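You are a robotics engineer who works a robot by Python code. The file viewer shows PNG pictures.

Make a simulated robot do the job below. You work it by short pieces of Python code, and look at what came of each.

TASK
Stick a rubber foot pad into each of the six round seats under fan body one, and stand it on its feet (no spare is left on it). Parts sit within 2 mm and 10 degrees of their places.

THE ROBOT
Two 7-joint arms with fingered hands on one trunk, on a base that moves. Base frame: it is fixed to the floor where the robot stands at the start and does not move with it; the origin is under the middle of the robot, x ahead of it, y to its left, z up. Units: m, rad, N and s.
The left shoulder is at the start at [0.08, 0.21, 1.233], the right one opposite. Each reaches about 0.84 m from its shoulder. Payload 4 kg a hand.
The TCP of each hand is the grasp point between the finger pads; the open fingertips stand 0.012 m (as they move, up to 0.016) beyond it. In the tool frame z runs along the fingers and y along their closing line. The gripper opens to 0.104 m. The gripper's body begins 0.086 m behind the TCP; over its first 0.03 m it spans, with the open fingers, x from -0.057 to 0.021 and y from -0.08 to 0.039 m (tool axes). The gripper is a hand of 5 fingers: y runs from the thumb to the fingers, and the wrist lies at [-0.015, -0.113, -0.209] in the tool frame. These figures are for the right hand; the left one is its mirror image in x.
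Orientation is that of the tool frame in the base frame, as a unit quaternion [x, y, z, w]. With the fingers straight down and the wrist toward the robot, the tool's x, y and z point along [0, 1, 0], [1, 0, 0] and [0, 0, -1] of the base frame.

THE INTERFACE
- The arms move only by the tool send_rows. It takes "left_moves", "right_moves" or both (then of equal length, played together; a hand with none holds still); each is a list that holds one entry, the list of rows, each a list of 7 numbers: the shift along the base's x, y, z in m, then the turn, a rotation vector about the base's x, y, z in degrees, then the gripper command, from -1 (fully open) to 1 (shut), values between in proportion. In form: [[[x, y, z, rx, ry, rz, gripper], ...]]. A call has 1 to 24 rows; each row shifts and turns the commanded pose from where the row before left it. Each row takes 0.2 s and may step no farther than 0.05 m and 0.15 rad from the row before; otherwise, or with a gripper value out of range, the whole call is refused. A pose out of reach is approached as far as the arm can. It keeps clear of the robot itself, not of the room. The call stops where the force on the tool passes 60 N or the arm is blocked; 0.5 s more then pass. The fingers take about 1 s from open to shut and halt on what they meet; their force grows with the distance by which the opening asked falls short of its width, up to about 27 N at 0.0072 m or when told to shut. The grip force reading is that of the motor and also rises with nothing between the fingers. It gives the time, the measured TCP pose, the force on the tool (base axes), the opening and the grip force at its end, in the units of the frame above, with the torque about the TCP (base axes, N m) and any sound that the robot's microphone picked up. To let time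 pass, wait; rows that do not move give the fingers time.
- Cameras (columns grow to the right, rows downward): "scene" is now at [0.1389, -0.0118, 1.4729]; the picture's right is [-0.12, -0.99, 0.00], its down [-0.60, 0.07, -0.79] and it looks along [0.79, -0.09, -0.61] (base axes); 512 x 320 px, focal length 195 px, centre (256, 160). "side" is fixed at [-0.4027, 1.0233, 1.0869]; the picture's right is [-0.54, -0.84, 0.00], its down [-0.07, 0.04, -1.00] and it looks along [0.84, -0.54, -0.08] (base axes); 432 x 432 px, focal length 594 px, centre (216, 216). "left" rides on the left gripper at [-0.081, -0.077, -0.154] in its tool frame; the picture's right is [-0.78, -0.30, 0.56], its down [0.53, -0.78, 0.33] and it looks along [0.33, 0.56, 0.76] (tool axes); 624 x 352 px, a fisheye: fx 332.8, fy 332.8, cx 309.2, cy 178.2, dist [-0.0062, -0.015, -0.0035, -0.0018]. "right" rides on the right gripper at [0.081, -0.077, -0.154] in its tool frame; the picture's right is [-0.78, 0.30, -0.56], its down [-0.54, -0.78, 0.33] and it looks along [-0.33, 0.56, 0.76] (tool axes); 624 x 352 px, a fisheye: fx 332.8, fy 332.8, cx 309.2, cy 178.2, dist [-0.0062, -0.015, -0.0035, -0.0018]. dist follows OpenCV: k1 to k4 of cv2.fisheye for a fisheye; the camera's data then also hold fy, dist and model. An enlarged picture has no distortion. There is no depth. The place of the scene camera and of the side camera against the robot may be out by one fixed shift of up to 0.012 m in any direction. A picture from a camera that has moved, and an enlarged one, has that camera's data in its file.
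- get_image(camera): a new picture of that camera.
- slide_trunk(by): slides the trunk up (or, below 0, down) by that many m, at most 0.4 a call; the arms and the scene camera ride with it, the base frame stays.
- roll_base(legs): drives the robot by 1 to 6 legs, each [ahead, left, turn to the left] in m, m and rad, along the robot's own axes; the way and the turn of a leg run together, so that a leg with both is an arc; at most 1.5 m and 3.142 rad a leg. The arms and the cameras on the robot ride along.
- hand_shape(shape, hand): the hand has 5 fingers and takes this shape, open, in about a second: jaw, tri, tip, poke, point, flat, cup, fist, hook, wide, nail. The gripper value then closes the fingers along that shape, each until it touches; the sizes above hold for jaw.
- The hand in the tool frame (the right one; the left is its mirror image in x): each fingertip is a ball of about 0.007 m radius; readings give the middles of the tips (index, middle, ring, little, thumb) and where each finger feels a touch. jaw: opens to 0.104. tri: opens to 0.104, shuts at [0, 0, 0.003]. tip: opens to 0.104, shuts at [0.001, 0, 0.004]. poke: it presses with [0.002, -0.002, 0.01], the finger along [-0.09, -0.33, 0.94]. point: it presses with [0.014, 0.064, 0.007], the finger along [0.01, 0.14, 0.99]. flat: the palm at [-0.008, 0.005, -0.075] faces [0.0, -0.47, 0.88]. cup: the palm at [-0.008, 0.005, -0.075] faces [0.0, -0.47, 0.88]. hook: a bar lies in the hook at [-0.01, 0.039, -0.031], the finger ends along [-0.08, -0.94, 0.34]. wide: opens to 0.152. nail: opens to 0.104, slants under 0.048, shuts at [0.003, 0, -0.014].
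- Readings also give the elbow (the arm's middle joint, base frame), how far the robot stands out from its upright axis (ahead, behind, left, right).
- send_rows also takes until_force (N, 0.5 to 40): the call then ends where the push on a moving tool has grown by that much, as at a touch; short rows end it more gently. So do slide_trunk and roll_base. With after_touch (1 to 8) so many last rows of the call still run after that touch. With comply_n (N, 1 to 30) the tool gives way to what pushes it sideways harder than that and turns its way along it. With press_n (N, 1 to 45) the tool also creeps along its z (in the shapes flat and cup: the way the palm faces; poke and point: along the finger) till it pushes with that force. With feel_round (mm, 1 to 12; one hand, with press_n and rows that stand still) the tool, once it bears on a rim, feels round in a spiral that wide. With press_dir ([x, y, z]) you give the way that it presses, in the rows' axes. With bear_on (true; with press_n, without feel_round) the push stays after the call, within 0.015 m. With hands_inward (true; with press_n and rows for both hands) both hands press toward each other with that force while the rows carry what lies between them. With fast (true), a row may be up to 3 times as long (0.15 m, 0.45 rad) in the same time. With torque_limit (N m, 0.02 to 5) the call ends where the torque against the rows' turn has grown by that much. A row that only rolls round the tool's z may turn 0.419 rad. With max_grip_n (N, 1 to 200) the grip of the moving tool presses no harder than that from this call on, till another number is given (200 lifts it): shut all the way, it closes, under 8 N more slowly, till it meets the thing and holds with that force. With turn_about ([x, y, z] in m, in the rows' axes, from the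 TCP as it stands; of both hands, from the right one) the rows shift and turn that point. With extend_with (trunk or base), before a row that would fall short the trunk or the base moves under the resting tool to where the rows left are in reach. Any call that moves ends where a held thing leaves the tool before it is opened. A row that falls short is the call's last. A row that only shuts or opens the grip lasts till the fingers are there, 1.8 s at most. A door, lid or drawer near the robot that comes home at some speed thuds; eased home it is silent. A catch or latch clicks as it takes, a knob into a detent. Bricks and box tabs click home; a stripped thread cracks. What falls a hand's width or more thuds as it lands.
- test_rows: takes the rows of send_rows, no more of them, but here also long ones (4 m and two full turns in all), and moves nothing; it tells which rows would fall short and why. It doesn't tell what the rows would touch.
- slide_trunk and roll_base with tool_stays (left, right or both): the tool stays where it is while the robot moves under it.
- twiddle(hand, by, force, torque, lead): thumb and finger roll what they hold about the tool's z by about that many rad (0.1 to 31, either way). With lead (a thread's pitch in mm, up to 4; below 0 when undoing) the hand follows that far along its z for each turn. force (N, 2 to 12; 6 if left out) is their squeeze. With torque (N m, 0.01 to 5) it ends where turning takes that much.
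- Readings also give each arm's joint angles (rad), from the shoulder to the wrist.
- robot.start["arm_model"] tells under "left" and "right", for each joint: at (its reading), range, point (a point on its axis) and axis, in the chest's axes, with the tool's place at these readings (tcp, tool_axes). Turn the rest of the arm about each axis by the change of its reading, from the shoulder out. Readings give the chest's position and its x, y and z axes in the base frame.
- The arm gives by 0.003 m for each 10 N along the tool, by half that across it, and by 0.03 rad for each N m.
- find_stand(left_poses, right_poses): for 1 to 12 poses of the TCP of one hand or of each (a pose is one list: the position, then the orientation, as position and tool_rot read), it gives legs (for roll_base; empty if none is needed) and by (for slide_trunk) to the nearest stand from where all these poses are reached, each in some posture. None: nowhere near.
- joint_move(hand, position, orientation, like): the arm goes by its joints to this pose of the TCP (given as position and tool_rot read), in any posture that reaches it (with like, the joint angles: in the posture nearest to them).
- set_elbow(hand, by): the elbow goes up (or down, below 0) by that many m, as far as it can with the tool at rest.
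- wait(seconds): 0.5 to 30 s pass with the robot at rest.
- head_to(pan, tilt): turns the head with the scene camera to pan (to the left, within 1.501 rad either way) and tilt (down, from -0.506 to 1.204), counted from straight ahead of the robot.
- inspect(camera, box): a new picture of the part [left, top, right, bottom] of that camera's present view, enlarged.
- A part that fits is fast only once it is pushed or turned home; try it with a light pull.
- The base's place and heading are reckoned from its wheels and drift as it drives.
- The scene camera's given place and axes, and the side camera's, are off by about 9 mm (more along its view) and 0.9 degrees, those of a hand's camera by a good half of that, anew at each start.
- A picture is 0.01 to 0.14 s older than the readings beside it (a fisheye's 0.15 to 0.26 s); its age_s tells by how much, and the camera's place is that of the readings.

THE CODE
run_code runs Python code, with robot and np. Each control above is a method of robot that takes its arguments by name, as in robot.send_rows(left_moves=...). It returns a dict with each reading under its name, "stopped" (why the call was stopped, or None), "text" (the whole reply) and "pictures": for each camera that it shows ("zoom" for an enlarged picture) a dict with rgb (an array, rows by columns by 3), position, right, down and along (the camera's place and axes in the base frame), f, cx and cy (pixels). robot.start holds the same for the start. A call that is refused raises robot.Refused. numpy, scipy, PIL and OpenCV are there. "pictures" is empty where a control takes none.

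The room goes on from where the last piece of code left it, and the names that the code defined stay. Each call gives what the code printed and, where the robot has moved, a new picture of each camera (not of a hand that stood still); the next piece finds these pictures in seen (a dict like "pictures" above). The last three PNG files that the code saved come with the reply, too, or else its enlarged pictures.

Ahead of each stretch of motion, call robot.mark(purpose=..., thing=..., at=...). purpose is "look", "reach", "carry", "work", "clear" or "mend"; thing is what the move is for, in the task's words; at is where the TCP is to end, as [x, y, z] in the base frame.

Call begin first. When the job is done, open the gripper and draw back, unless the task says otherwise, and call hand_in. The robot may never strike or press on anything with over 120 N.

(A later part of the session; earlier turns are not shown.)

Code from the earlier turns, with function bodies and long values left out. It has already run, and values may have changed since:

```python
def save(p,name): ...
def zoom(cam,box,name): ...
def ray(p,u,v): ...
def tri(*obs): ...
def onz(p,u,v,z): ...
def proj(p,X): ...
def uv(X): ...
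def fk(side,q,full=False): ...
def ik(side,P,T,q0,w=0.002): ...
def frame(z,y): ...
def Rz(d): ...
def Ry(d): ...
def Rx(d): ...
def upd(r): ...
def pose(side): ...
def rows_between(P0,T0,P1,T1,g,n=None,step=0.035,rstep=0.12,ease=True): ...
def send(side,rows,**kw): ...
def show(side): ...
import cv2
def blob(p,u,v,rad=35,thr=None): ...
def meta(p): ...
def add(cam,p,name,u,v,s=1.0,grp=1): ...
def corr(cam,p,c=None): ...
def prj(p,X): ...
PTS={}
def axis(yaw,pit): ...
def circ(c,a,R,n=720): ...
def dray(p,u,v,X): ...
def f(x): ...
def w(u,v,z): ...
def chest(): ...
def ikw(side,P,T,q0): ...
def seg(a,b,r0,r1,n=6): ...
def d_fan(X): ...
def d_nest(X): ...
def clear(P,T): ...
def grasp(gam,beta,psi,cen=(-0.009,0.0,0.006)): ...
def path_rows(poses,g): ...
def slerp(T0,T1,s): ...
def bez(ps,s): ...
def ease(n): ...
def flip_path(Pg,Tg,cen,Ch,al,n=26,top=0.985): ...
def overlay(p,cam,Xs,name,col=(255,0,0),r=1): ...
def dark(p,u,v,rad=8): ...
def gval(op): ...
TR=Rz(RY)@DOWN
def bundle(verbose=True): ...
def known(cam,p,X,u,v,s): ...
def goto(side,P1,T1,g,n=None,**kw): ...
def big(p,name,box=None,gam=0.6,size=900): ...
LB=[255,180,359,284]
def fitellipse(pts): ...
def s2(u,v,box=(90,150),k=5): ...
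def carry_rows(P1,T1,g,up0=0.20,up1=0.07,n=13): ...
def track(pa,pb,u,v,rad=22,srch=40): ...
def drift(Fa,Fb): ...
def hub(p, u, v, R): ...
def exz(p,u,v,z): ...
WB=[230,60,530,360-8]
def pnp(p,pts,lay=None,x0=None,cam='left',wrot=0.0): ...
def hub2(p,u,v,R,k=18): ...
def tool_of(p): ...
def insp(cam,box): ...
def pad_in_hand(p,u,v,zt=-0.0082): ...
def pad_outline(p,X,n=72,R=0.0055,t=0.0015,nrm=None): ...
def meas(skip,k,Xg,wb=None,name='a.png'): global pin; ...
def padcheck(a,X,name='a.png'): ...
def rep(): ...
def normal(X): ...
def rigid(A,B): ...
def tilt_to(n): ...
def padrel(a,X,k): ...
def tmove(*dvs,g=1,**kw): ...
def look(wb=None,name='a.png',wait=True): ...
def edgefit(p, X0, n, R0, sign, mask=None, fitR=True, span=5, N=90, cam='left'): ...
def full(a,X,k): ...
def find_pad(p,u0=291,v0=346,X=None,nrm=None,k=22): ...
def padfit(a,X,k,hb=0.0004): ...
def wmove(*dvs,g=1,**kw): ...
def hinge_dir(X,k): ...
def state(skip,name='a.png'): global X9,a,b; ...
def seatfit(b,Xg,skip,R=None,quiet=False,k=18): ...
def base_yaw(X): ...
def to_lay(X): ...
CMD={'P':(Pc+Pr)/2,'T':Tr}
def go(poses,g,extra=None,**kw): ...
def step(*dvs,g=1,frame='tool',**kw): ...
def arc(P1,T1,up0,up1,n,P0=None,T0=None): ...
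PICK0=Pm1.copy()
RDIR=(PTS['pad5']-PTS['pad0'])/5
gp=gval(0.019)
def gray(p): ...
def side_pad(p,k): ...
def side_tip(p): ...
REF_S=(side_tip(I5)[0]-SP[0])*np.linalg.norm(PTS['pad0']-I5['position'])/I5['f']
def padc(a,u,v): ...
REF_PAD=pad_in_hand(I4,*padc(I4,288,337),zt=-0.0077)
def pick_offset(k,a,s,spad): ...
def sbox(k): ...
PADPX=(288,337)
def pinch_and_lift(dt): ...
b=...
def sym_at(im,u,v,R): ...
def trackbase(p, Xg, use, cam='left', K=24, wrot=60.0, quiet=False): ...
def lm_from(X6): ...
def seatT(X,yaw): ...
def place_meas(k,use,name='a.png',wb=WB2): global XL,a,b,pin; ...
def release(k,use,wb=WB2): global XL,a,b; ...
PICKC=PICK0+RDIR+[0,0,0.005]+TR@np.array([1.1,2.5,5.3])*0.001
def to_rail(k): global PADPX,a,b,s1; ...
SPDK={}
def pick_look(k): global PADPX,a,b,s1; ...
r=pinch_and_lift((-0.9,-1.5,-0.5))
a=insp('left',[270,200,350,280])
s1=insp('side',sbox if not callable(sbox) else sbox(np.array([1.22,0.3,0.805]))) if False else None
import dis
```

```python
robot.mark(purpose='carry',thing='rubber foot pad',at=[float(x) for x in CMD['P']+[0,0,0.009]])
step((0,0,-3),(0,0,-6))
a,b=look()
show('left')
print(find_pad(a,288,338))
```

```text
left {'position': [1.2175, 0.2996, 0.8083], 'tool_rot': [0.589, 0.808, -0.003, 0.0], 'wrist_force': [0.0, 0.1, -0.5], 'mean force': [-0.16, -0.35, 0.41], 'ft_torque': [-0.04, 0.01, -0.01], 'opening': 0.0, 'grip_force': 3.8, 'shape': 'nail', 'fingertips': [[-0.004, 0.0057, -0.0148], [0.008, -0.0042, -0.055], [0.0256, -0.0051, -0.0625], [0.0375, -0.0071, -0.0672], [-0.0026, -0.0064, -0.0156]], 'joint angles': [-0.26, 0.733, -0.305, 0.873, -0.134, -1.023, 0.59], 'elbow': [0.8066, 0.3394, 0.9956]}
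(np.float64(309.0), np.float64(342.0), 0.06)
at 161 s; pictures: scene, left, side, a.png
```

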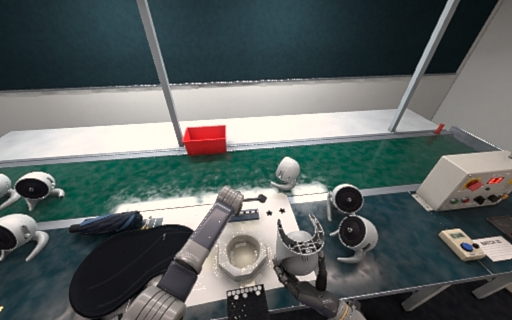

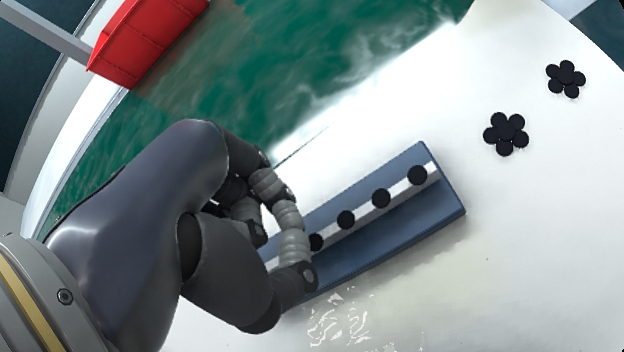

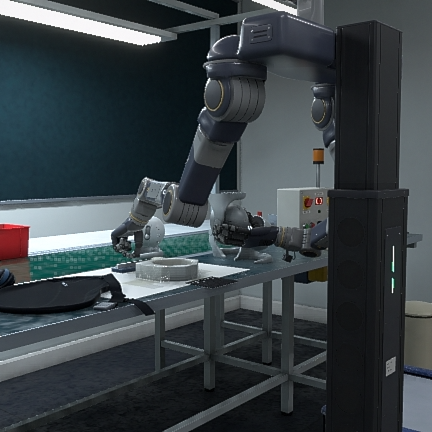

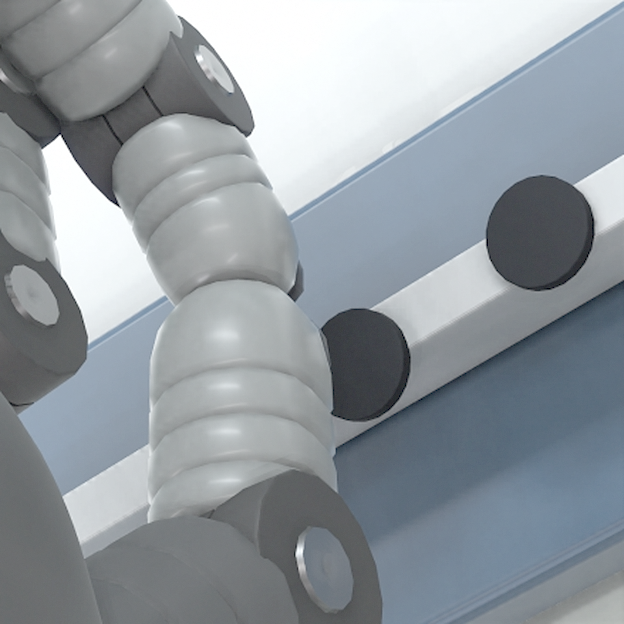

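```python
import dis,io,contextlib
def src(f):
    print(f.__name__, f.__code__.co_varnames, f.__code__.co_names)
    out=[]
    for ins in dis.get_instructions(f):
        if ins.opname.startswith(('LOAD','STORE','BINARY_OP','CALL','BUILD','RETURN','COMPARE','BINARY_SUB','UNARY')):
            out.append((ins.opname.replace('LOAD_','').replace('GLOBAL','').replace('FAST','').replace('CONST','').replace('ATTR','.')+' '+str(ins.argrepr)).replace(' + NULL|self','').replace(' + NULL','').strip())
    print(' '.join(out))
src(pick_offset); src(sbox); src(pinch_and_lift); src(to_rail)
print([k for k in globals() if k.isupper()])
```

```text
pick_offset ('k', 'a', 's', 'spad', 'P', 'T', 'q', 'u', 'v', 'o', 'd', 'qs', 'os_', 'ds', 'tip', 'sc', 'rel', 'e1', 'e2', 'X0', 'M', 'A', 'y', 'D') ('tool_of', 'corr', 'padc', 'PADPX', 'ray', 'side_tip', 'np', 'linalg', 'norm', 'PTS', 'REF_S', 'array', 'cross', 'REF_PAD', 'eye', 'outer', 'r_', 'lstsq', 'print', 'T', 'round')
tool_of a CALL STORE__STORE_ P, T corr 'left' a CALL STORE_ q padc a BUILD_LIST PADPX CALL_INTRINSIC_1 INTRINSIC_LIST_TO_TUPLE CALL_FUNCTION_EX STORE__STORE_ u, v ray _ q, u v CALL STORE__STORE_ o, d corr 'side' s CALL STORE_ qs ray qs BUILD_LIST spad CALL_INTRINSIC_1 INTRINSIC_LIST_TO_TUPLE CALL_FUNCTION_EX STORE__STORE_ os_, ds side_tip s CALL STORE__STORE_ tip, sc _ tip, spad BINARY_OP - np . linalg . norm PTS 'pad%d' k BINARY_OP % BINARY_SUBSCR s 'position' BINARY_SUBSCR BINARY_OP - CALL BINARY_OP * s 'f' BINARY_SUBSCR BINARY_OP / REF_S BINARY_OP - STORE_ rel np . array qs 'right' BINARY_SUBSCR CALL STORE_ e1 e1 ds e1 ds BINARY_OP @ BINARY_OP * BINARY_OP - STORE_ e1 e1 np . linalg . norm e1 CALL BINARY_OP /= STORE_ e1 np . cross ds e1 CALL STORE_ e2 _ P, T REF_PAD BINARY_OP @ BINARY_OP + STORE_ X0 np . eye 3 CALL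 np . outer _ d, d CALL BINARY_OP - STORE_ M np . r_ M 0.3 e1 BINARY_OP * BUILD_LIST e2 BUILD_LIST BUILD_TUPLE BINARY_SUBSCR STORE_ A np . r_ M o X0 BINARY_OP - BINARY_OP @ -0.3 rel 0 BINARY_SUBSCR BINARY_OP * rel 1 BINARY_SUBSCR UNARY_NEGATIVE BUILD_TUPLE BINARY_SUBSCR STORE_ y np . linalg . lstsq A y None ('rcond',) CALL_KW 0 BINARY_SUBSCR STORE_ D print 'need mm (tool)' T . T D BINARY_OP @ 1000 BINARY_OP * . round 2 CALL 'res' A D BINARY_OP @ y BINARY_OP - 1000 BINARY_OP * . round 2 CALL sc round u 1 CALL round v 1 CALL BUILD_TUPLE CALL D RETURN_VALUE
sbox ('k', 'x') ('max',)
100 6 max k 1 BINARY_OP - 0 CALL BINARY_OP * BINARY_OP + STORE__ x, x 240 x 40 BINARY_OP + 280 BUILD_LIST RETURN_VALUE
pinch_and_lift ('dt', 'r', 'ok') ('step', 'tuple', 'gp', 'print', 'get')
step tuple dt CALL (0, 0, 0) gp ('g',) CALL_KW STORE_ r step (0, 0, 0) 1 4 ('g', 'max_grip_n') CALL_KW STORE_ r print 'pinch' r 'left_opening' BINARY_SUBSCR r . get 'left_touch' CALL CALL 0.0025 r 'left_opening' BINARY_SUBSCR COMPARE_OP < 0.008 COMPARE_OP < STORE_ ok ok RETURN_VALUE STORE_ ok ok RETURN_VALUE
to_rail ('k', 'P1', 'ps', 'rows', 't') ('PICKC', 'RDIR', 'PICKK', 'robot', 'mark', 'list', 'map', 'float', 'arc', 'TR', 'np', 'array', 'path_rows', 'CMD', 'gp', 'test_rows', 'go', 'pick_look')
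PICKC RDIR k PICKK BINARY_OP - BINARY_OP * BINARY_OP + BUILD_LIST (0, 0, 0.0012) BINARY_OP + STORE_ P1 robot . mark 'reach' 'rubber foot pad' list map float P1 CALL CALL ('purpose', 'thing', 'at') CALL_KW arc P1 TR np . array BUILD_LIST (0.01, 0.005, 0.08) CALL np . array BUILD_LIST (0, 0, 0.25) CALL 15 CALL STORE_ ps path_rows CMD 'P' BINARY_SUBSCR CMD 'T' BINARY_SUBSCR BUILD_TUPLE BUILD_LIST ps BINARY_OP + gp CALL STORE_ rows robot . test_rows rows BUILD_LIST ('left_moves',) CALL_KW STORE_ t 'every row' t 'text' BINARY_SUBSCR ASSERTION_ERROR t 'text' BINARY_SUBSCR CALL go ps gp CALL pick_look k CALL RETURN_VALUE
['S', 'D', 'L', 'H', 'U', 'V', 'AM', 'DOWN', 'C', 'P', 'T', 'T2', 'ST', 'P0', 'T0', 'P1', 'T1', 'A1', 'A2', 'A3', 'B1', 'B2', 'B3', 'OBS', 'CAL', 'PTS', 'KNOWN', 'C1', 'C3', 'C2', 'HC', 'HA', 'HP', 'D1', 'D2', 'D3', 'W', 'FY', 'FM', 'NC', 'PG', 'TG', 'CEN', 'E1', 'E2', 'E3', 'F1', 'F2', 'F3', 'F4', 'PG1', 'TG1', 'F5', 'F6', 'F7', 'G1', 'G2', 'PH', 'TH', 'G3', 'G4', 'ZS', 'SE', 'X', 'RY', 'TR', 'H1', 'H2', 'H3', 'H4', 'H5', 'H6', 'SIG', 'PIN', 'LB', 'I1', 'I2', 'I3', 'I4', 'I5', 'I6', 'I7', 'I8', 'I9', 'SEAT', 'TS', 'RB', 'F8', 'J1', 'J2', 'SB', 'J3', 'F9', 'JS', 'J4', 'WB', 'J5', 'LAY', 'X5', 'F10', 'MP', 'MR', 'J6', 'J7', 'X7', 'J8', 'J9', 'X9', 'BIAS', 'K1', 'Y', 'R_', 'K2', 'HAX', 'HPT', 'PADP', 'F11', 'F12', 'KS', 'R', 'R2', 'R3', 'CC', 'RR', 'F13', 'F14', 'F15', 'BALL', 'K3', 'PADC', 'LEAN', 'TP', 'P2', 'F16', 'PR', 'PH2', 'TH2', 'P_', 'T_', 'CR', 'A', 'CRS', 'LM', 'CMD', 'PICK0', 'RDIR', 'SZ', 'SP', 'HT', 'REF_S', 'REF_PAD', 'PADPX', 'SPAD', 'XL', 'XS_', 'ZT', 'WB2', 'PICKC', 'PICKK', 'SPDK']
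at 161 s; pictures: none, as the robot has not moved
```

```python
print([PTS['pad%d'%i].round(4) for i in range(6)], RDIR, PICK0, REF_PAD, REF_S)
P1=PICKC+RDIR+TR@np.array([-0.0002,-0.001,-0.0002])
robot.mark(purpose='mend',thing='rubber foot pad',at=[float(x) for x in P1])
Pn=CMD['P'].copy()
go([(Pn+(P1-Pn)*0.0,TR),(Pn+(P1-Pn)*0.15,TR),(Pn+(P1-Pn)*0.5,TR),(Pn+(P1-Pn)*0.85,TR),(P1,TR)],gp)
dt=pick_look(2); print(dt); show('left'); print(CMD['P'])
```

```text
[array([1.2045, 0.3405, 0.8061]), array([1.2116, 0.3185, 0.8059]), array([1.2188, 0.2964, 0.8056]), array([1.2261, 0.2744, 0.8052]), array([1.2335, 0.2522, 0.8047]), array([1.2408, 0.2301, 0.8045])] [ 0.0073 -0.0221  0.    ] [1.2055 0.3429 0.7972] [-0.0021 -0.0033 -0.0077] [-0.0203 -0.016 ]
need mm (tool) [-2.27 -1.8  -0.26] res [0.04 0.06 0.05 0.24 0.05] 0.88 (np.float64(309.6), np.float64(343.2))
[-2.2637 -1.8064 -0.2815]
left {'position': [1.2183, 0.3011, 0.7978], 'tool_rot': [0.589, 0.808, -0.003, 0.0], 'wrist_force': [0.5, -0.4, -0.6], 'mean force': [-0.17, -0.07, -0.21], 'ft_torque': [-0.03, 0.0, -0.03], 'opening': 0.019, 'grip_force': 0.1, 'shape': 'nail', 'fingertips': [[-0.0032, 0.0168, -0.0134], [0.0088, -0.0044, -0.0474], [0.0247, -0.0076, -0.055], [0.0365, -0.0088, -0.0617], [-0.0039, -0.0167, -0.0148]], 'joint angles': [-0.262, 0.73, -0.305, 0.843, -0.14, -0.99, 0.599], 'elbow': [0.8097, 0.337, 0.9955]}
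[1.2212 0.3001 0.7971]
at 164 s; pictures: scene, left, side, a.png, b.png
```

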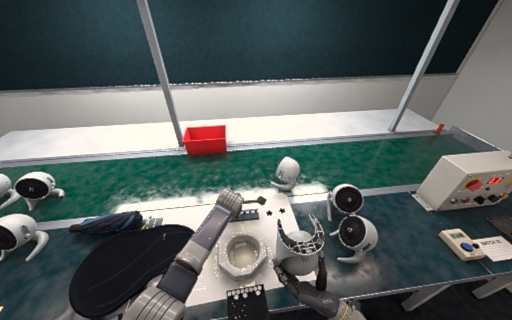

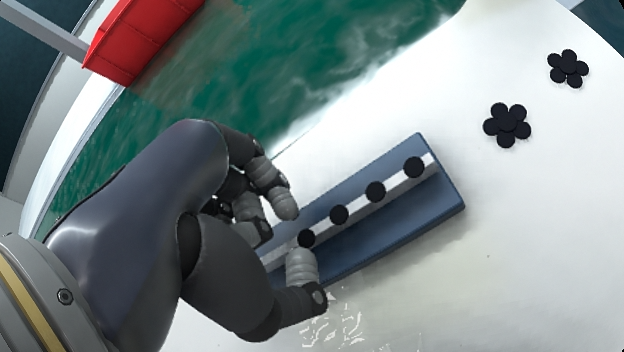

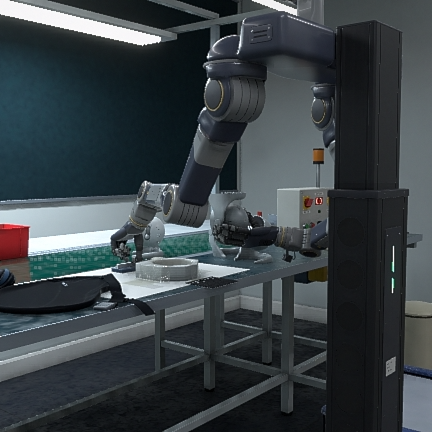

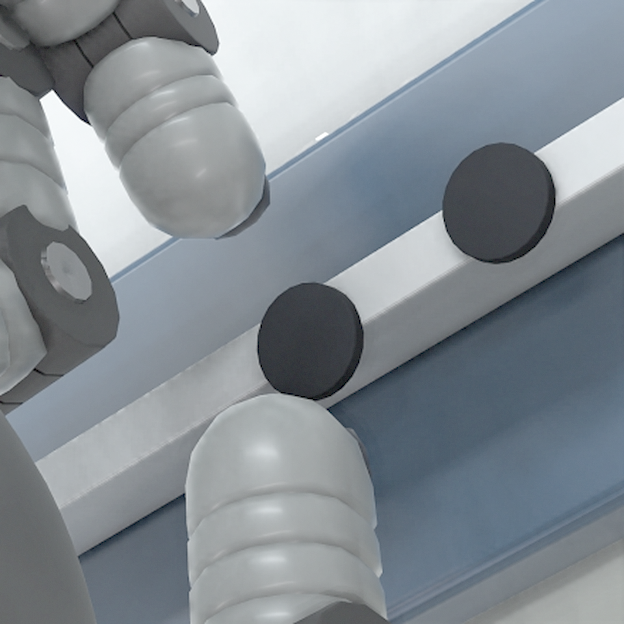

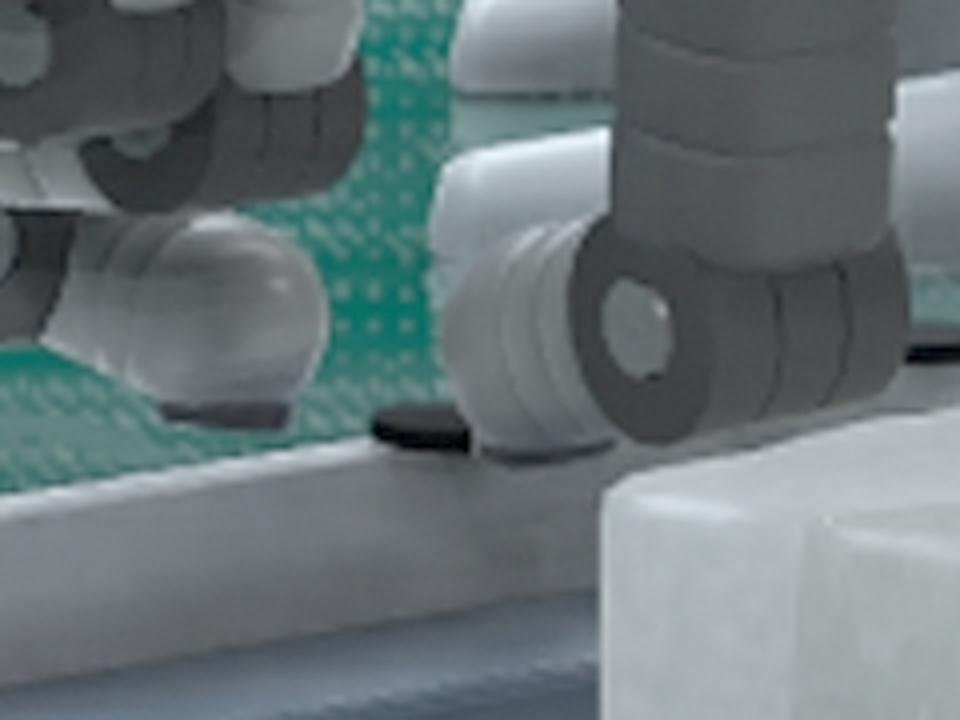

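```python
step((-1.0,-0.6,0),g=gp)
dt=pick_look(2); print(dt); show('left'); print(CMD['P'])
```

```text
need mm (tool) [-1.07 -1.32 -0.06] res [0.03 0.05 0.05 0.21 0.05] 0.88 (np.float64(299.6), np.float64(345.1))
[-1.0631 -1.3284 -0.062 ]
left {'position': [1.2183, 0.3005, 0.7977], 'tool_rot': [0.589, 0.808, -0.003, 0.0], 'wrist_force': [0.2, -1.0, 0.3], 'mean force': [-0.25, -0.12, -0.18], 'ft_torque': [-0.01, -0.02, 0.0], 'opening': 0.019, 'grip_force': 0.1, 'shape': 'nail', 'fingertips': [[-0.0032, 0.0168, -0.0134], [0.0088, -0.0044, -0.0474], [0.0247, -0.0076, -0.055], [0.0365, -0.0088, -0.0617], [-0.0039, -0.0167, -0.0148]], 'joint angles': [-0.264, 0.731, -0.305, 0.84, -0.14, -0.991, 0.6], 'elbow': [0.8098, 0.3397, 1.0004]}
[1.2209 0.2989 0.7971]
at 165 s; pictures: scene, side, a.png, b.png
```

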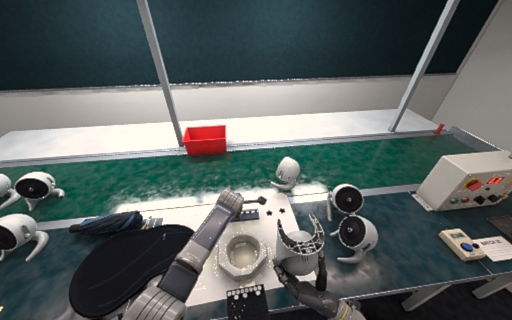

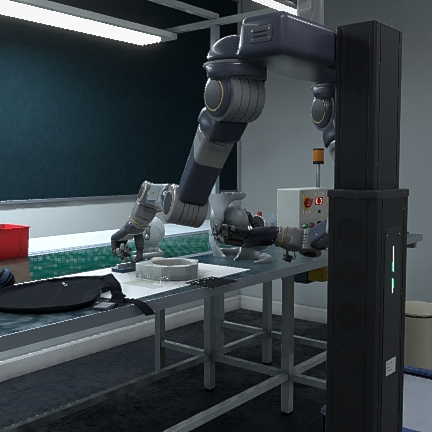

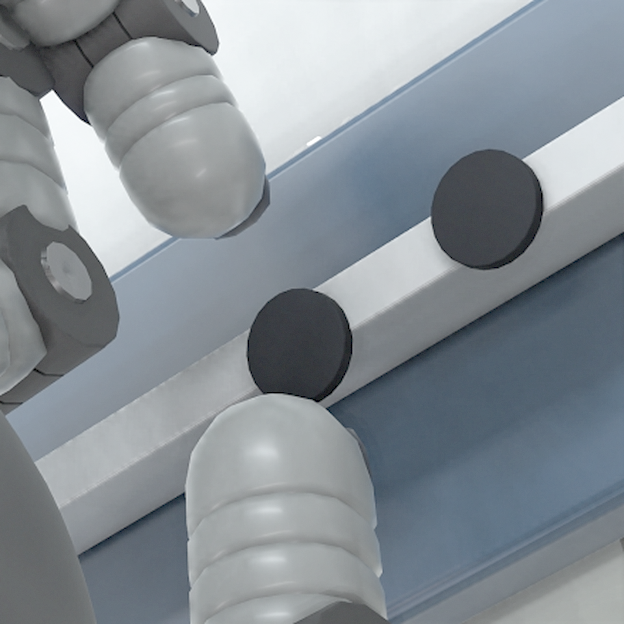

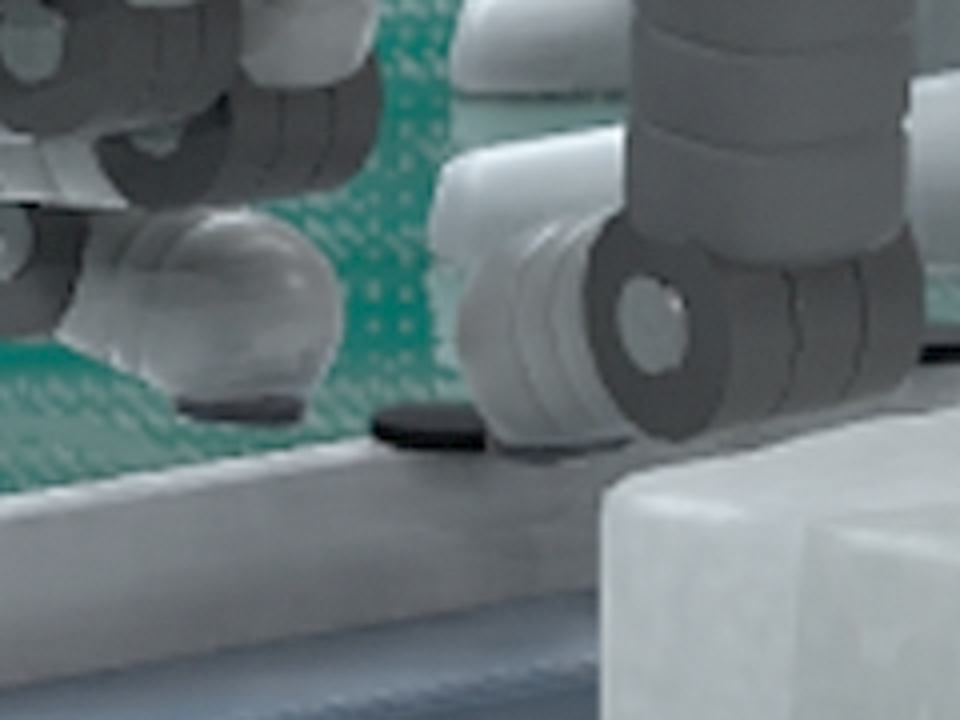

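```python
r=step((0,0,0),g=1,max_grip_n=4)
show('left')
a=insp('left',LB); big(a,'a.png',size=624); s1=insp('side',sbox(2)); big(s1,'b.png',(170,130,410,310),size=960)
```

```text
left {'position': [1.2181, 0.3003, 0.7974], 'tool_rot': [0.589, 0.808, -0.003, 0.0], 'wrist_force': [0.1, -0.2, 1.2], 'mean force': [-0.31, -0.16, 0.02], 'ft_torque': [0.0, -0.01, -0.02], 'opening': 0.0, 'grip_force': 3.5, 'shape': 'nail', 'fingertips': [[-0.0041, 0.0034, -0.0146], [0.0094, -0.0047, -0.0506], [0.0254, -0.0073, -0.0581], [0.0361, -0.008, -0.0657], [-0.0013, -0.0092, -0.0156]], 'touch': [[-0.0021, -0.0022, -0.0103], None, None, None, [-0.0023, -0.0021, -0.0114]], 'joint angles': [-0.265, 0.73, -0.305, 0.841, -0.141, -0.99, 0.602], 'elbow': [0.8097, 0.3368, 0.9947]}
at 166 s; pictures: scene, left, side, a.png, b.png
```

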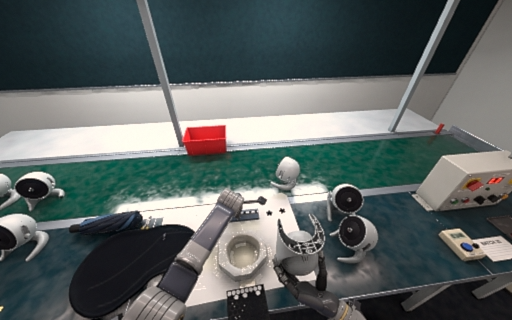

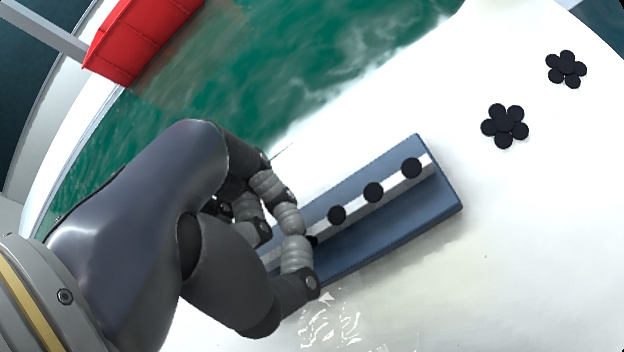

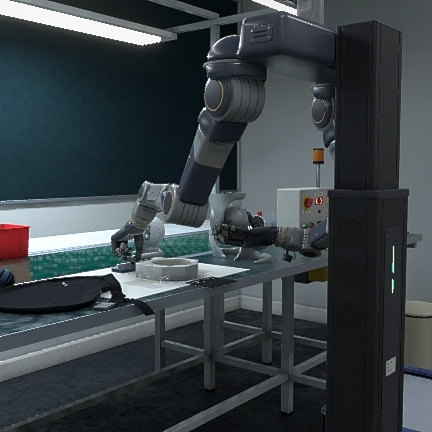

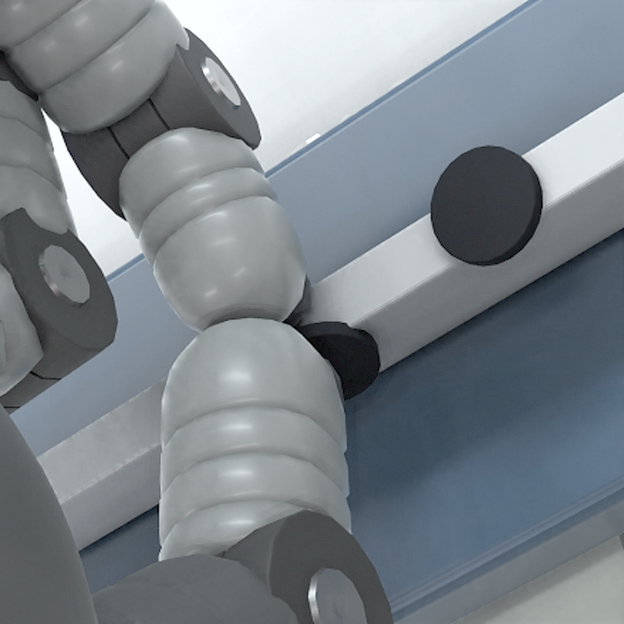

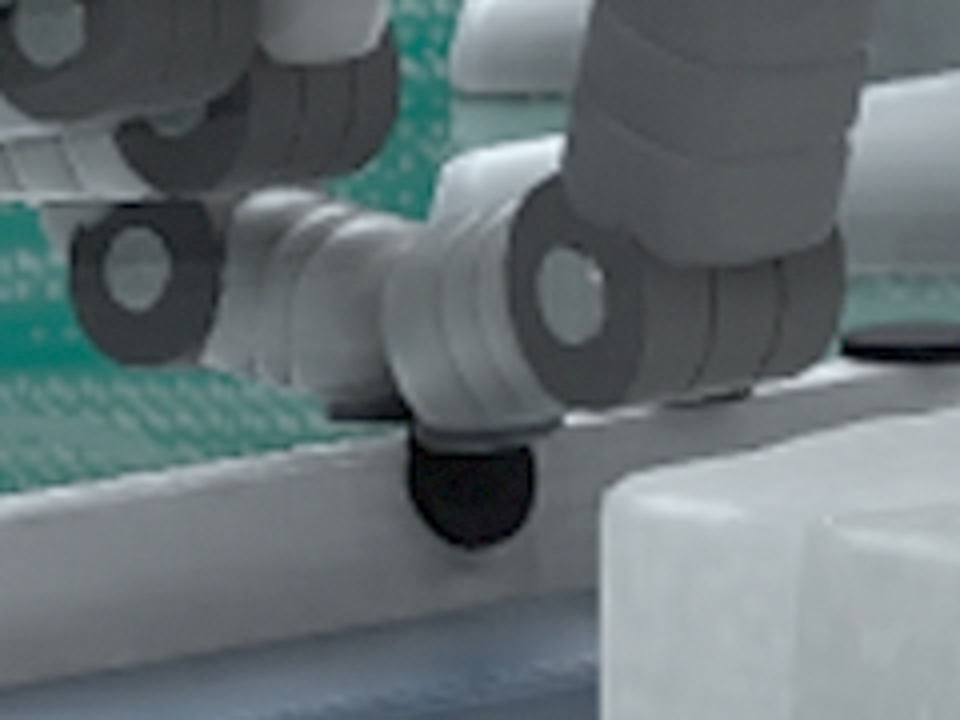

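```python
a=insp('left',LB); big(a,'a.png',size=624); s1=insp('side',[100,240,146,286]); big(s1,'b.png',size=960)
```

```text
at 166 s; pictures: a.png, b.png
```

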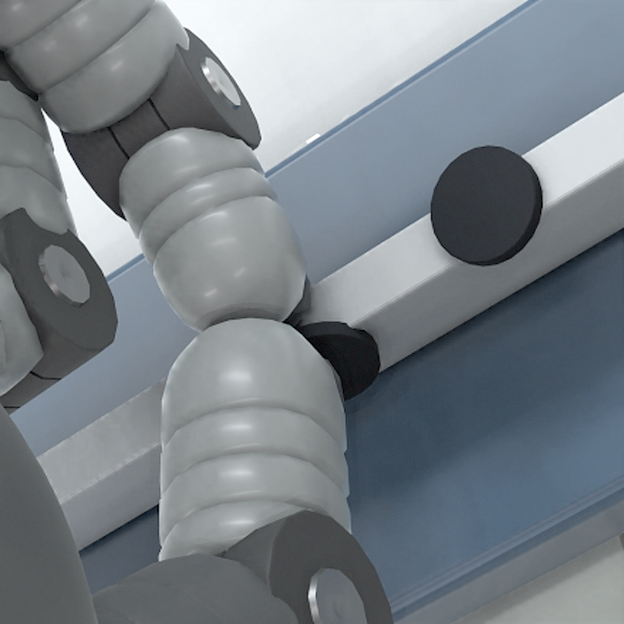

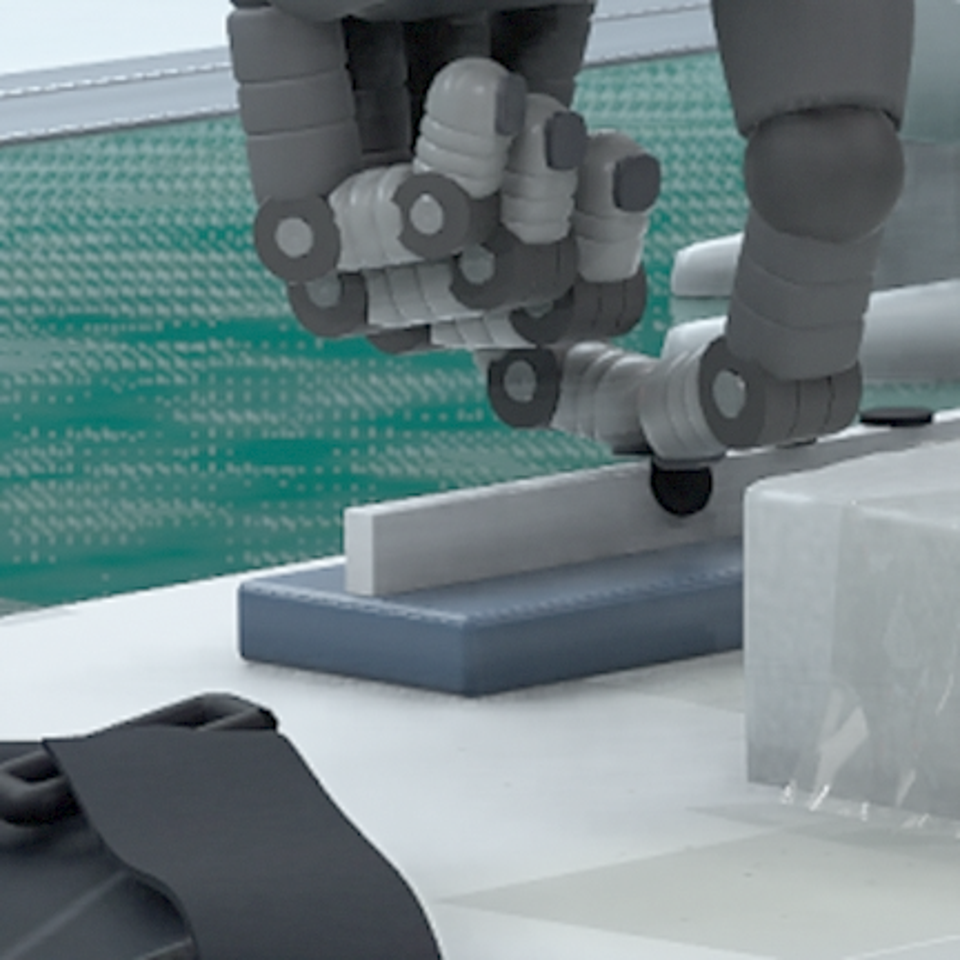

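```python
a,b=look(); s1=insp('side',[100,240,146,286]); big(s1,'b.png',size=960); show('left')
```

```text
left {'position': [1.2173, 0.2993, 0.7986], 'tool_rot': [0.589, 0.808, -0.003, 0.0], 'wrist_force': [-1.5, 0.0, 0.5], 'mean force': [-0.65, -0.05, 0.79], 'ft_torque': [0.01, 0.0, -0.01], 'opening': 0.0, 'grip_force': 4.3, 'shape': 'nail', 'fingertips': [[-0.0042, 0.0021, -0.0138], [0.0085, -0.0033, -0.0538], [0.025, -0.0057, -0.0607], [0.0372, -0.0064, -0.067], [-0.0013, -0.0092, -0.0156]], 'touch': [None, None, None, None, [-0.0006, -0.0031, -0.0102]], 'joint angles': [-0.265, 0.73, -0.305, 0.841, -0.141, -0.991, 0.602], 'elbow': [0.8097, 0.3368, 0.9947]}
at 167 s; pictures: scene, side, a.png, b.png
```

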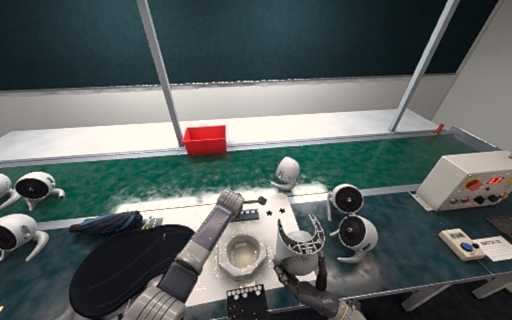

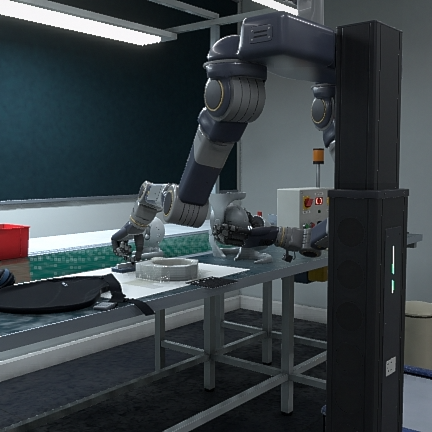

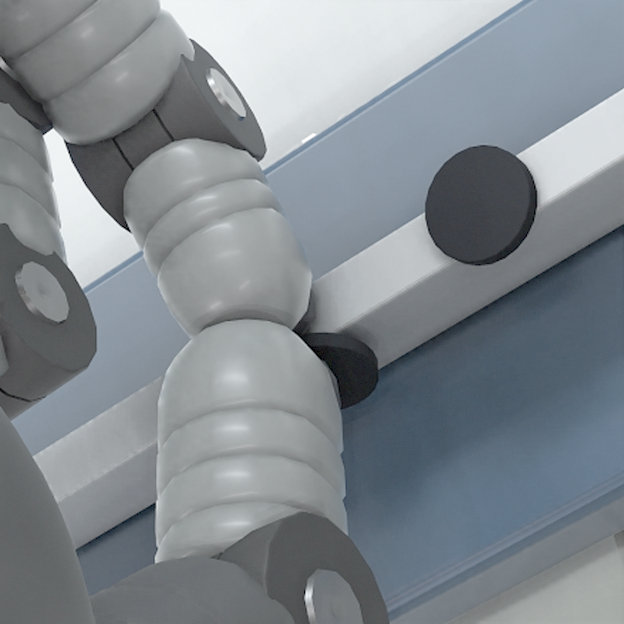

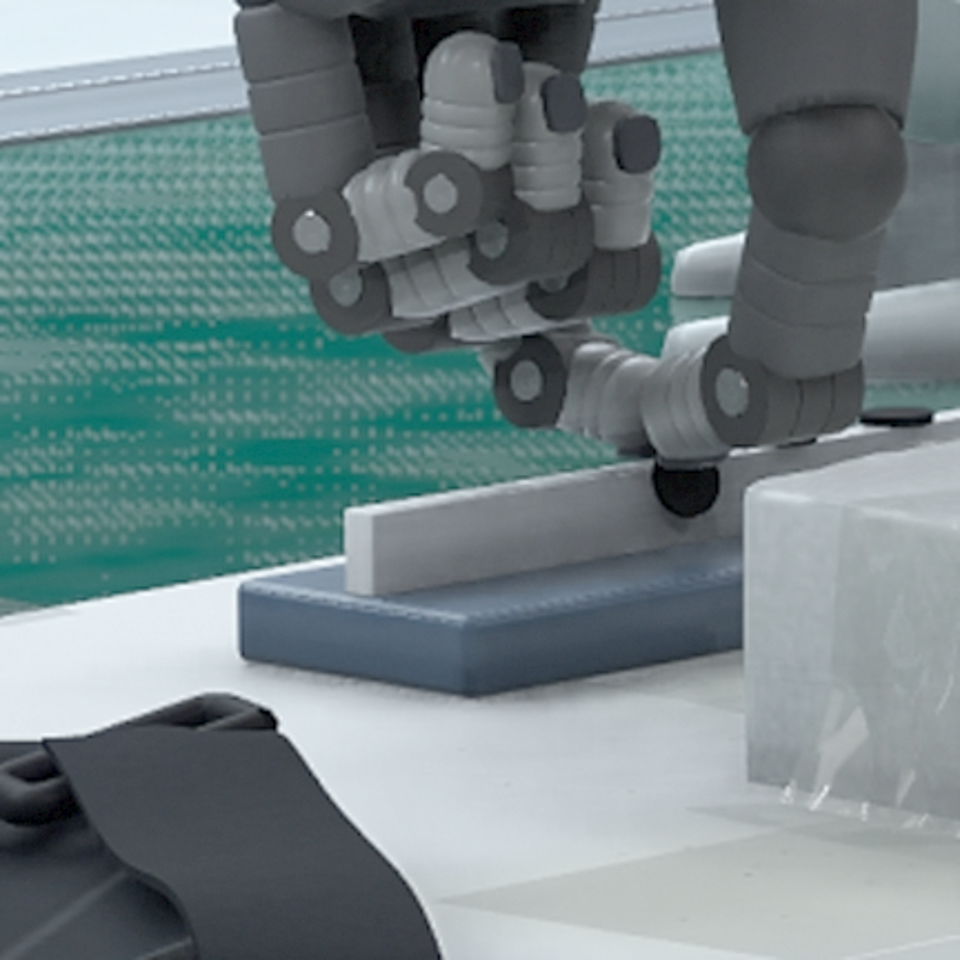

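```python
z=insp('left',[290,222,330,262]); big(z,'a.png',size=900,gam=0.45)
print(z['rgb'].shape, z['f'])
s2=insp('side',[124,254,142,272]); big(s2,'b.png',size=900,gam=0.6)
src(pad_outline); src(pad_in_hand); src(prj); src(ray); src(circ)
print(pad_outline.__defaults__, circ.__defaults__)
```

```text
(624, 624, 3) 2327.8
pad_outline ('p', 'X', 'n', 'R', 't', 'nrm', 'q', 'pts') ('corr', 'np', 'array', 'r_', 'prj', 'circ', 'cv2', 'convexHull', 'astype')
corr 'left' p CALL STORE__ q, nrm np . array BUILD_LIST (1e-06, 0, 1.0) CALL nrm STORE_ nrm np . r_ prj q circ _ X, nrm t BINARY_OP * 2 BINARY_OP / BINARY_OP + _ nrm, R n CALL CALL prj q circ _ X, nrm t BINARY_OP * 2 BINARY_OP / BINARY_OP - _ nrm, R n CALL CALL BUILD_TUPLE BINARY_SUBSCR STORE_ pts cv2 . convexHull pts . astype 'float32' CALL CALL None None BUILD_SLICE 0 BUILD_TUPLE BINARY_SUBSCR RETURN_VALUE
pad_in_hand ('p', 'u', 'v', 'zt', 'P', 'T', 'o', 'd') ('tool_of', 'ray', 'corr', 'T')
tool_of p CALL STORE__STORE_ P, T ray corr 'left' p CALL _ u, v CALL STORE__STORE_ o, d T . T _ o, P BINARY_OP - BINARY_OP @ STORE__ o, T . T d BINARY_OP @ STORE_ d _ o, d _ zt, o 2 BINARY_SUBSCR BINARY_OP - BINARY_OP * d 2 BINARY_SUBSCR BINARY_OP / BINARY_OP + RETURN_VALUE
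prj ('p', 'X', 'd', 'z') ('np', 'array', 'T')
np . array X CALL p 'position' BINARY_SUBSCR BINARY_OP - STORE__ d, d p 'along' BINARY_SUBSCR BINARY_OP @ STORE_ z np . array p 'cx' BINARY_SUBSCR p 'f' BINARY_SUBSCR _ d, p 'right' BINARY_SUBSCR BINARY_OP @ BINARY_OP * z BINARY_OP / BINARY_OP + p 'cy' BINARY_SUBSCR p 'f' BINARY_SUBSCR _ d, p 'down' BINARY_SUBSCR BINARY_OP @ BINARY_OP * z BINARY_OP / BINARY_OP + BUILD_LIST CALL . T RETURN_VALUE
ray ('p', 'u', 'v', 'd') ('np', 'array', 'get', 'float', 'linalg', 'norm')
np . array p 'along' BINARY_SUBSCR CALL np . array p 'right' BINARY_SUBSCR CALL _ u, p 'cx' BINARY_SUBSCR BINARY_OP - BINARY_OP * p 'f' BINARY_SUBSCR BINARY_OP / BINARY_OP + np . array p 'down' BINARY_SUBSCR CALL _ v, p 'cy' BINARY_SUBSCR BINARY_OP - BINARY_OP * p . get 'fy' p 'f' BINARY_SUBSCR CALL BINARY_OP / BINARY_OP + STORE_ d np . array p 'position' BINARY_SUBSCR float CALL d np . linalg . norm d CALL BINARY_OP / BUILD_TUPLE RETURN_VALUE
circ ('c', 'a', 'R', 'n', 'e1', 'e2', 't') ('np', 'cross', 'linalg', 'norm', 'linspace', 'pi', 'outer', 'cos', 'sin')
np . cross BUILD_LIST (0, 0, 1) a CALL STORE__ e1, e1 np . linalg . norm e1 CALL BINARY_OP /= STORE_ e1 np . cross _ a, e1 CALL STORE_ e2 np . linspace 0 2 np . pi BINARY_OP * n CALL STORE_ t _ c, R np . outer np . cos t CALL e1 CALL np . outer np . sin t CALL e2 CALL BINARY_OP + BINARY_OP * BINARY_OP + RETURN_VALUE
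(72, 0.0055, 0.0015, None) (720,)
at 167 s; pictures: a.png, b.png
```

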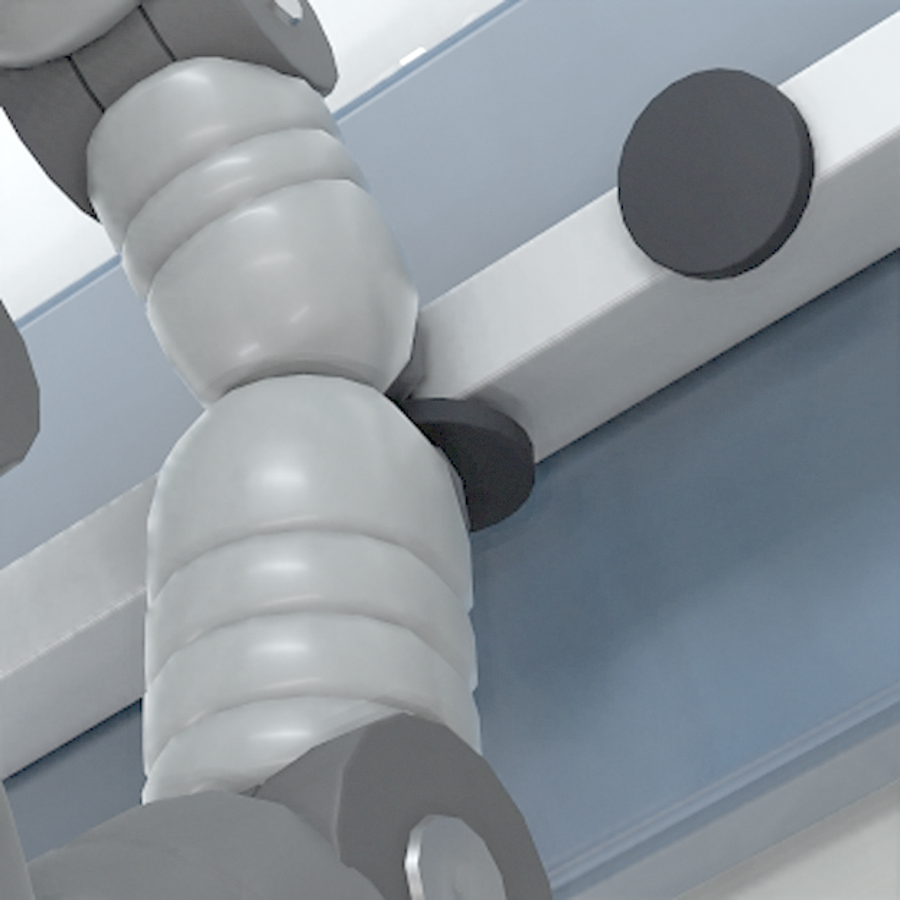

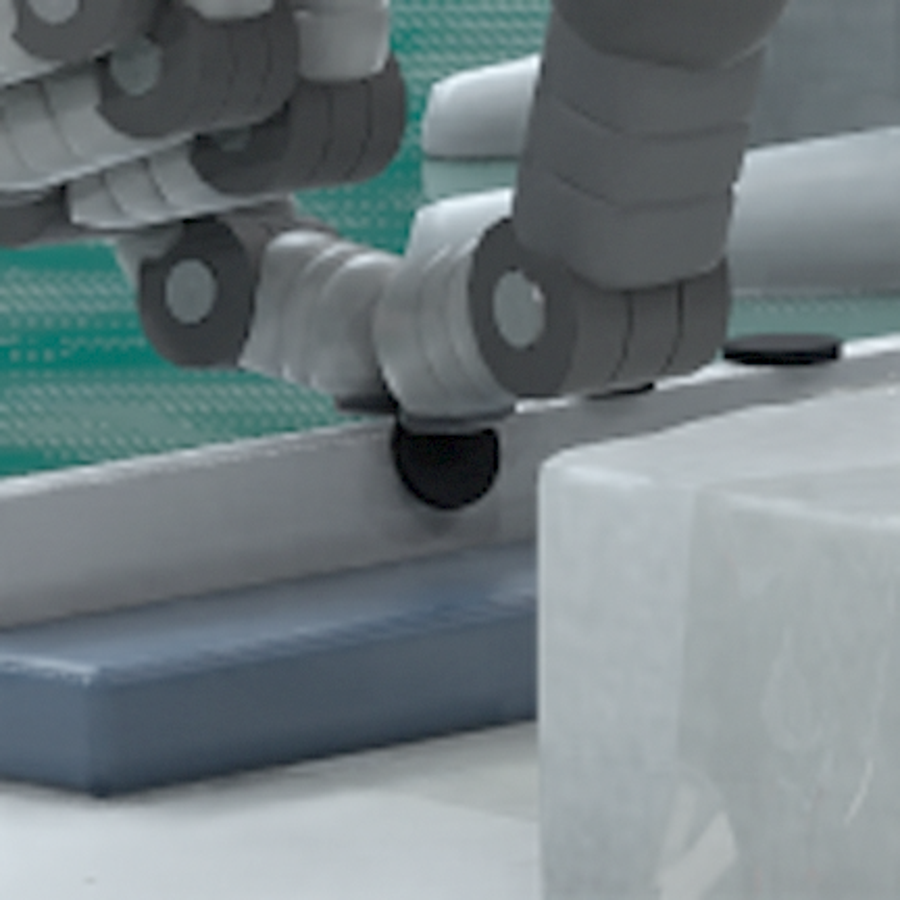

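```python
from scipy.optimize import least_squares
qz=corr('left',z); qs=corr('side',s2)
Pz,Tz=tool_of(z)
def outline(q,X,n):
    pts=np.r_[prj(q,circ(X+n*0.00075,n,0.0055,180)),prj(q,circ(X-n*0.00075,n,0.0055,180))]
    return cv2.convexHull(pts.astype('float32'))
def sd(h,pts): return np.array([cv2.pointPolygonTest(h,(float(u),float(v)),True) for u,v in pts])
def edgepts(p,c,angs,rmax):
    g=cv2.GaussianBlur(np.array(p['rgb']).astype('float32').mean(2),(0,0),0.8); out=[]
    from scipy.ndimage import map_coordinates
    for t in np.radians(angs):
        rr=np.arange(3,rmax,0.25); v=map_coordinates(g,[c[1]+rr*np.sin(t),c[0]+rr*np.cos(t)],order=1)
        d=np.gradient(np.log(v+8)); i=np.argmax(d); out.append((c[0]+rr[i]*np.cos(t),c[1]+rr[i]*np.sin(t)))
    return np.array(out)
k1=624/900
L_=edgepts(z,np.array([490,462])*k1,np.arange(-125,100,10),60)
N_=edgepts(z,np.array([716,174])*k1,np.arange(0,360,15),95)
k2=s2['rgb'].shape[0]/900
S_=edgepts(s2,np.array([446,455])*k2,np.arange(-10,200,15),40)
def nrm_(a,b): 
    n=Tz@np.array([np.sin(b),-np.cos(a)*np.cos(b),-np.sin(a)*np.cos(b)]); return n
r3=least_squares(lambda x: sd(outline(qz,Pz+Tz@x/1000,np.array([1e-6,0,1.])),N_),[-25,-4,-7],diff_step=1e-3)
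print('pad3 in tool',r3.x.round(2),np.abs(r3.fun).mean())
for a0 in (0,0.4,0.8,-0.3):
    f=lambda x: np.r_[sd(outline(qz,Pz+Tz@x[:3]/1000,nrm_(x[3]-2,x[4]-2)),L_),0.3*(x[0]+2.5)]
    r=least_squares(f,[-3,-7,-3,2+a0,2.0],diff_step=1e-3,loss='soft_l1')
    print(r.x[:3].round(2),np.degrees(r.x[3:]-2).round(1),np.abs(r.fun).mean().round(2))
    h=outline(qs,Pz+Tz@r.x[:3]/1000,nrm_(r.x[3]-2,r.x[4]-2))[:,0]; print(' side size',np.ptp(h,axis=0).round(1),'obs w',np.ptp(S_[:,0]).round(1),'bottom',h[:,1].max().round(1),S_[:,1].max().round(1),'mid',h[:,0].mean().round(1),S_[:,0].mean().round(1))
print(prj(qs,Pz+Tz@(r3.x+[-23.3,0,0])/1000), np.array([782,348])*k2)
```

```text
pad3 in tool [-25.12  -1.05  -6.02] 0.28025611878538353
[-1.73 -5.75 -2.62] [18.1  5.7] 1.05
 side size [54.2 59.5] obs w 50.6 bottom 252.6 244.3 mid 204.3 214.6
[-1.79 -5.82 -2.76] [18.1  5.8] 1.05
 side size [54.2 59.5] obs w 50.6 bottom 251.8 244.3 mid 204.8 214.6
[-1.67 -5.7  -2.51] [18.1  5.7] 1.05
 side size [54.2 59.5] obs w 50.6 bottom 253.2 244.3 mid 203.9 214.6
[-1.81 -5.83 -2.78] [18.1  5.8] 1.05
 side size [54.2 59.5] obs w 50.6 bottom 251.7 244.3 mid 204.9 214.6
[370.6969 168.5093] [375.36 167.04]
at 167 s; pictures: none, as the robot has not moved
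```

```python
robot.mark(purpose='mend',thing='rubber foot pad',at=[float(x) for x in CMD['P']+CMD['T']@np.array([0,-0.003,-0.001])])
step((0,-1,-0.4),(0,-1,-0.4),(0,-1,-0.2))
a,b=look(); s1=insp('side',[100,240,146,286]); big(s1,'b.png',size=960); show('left')
```

```text
left {'position': [1.2152, 0.2986, 0.7981], 'tool_rot': [0.589, 0.808, -0.003, 0.0], 'wrist_force': [0.2, 0.1, 0.1], 'mean force': [0.11, 0.33, -0.19], 'ft_torque': [-0.03, 0.0, 0.01], 'opening': 0.0, 'grip_force': 4.6, 'shape': 'nail', 'fingertips': [[-0.0051, 0.0025, -0.0143], [0.0091, -0.003, -0.0548], [0.0252, -0.0061, -0.0618], [0.0372, -0.0079, -0.0677], [-0.0013, -0.0092, -0.0156]], 'touch': [[-0.0034, -0.002, -0.0107], None, None, None, None], 'joint angles': [-0.265, 0.721, -0.307, 0.859, -0.143, -0.998, 0.604], 'elbow': [0.8056, 0.3384, 0.9929]}
at 168 s; pictures: scene, side, a.png, b.png
```

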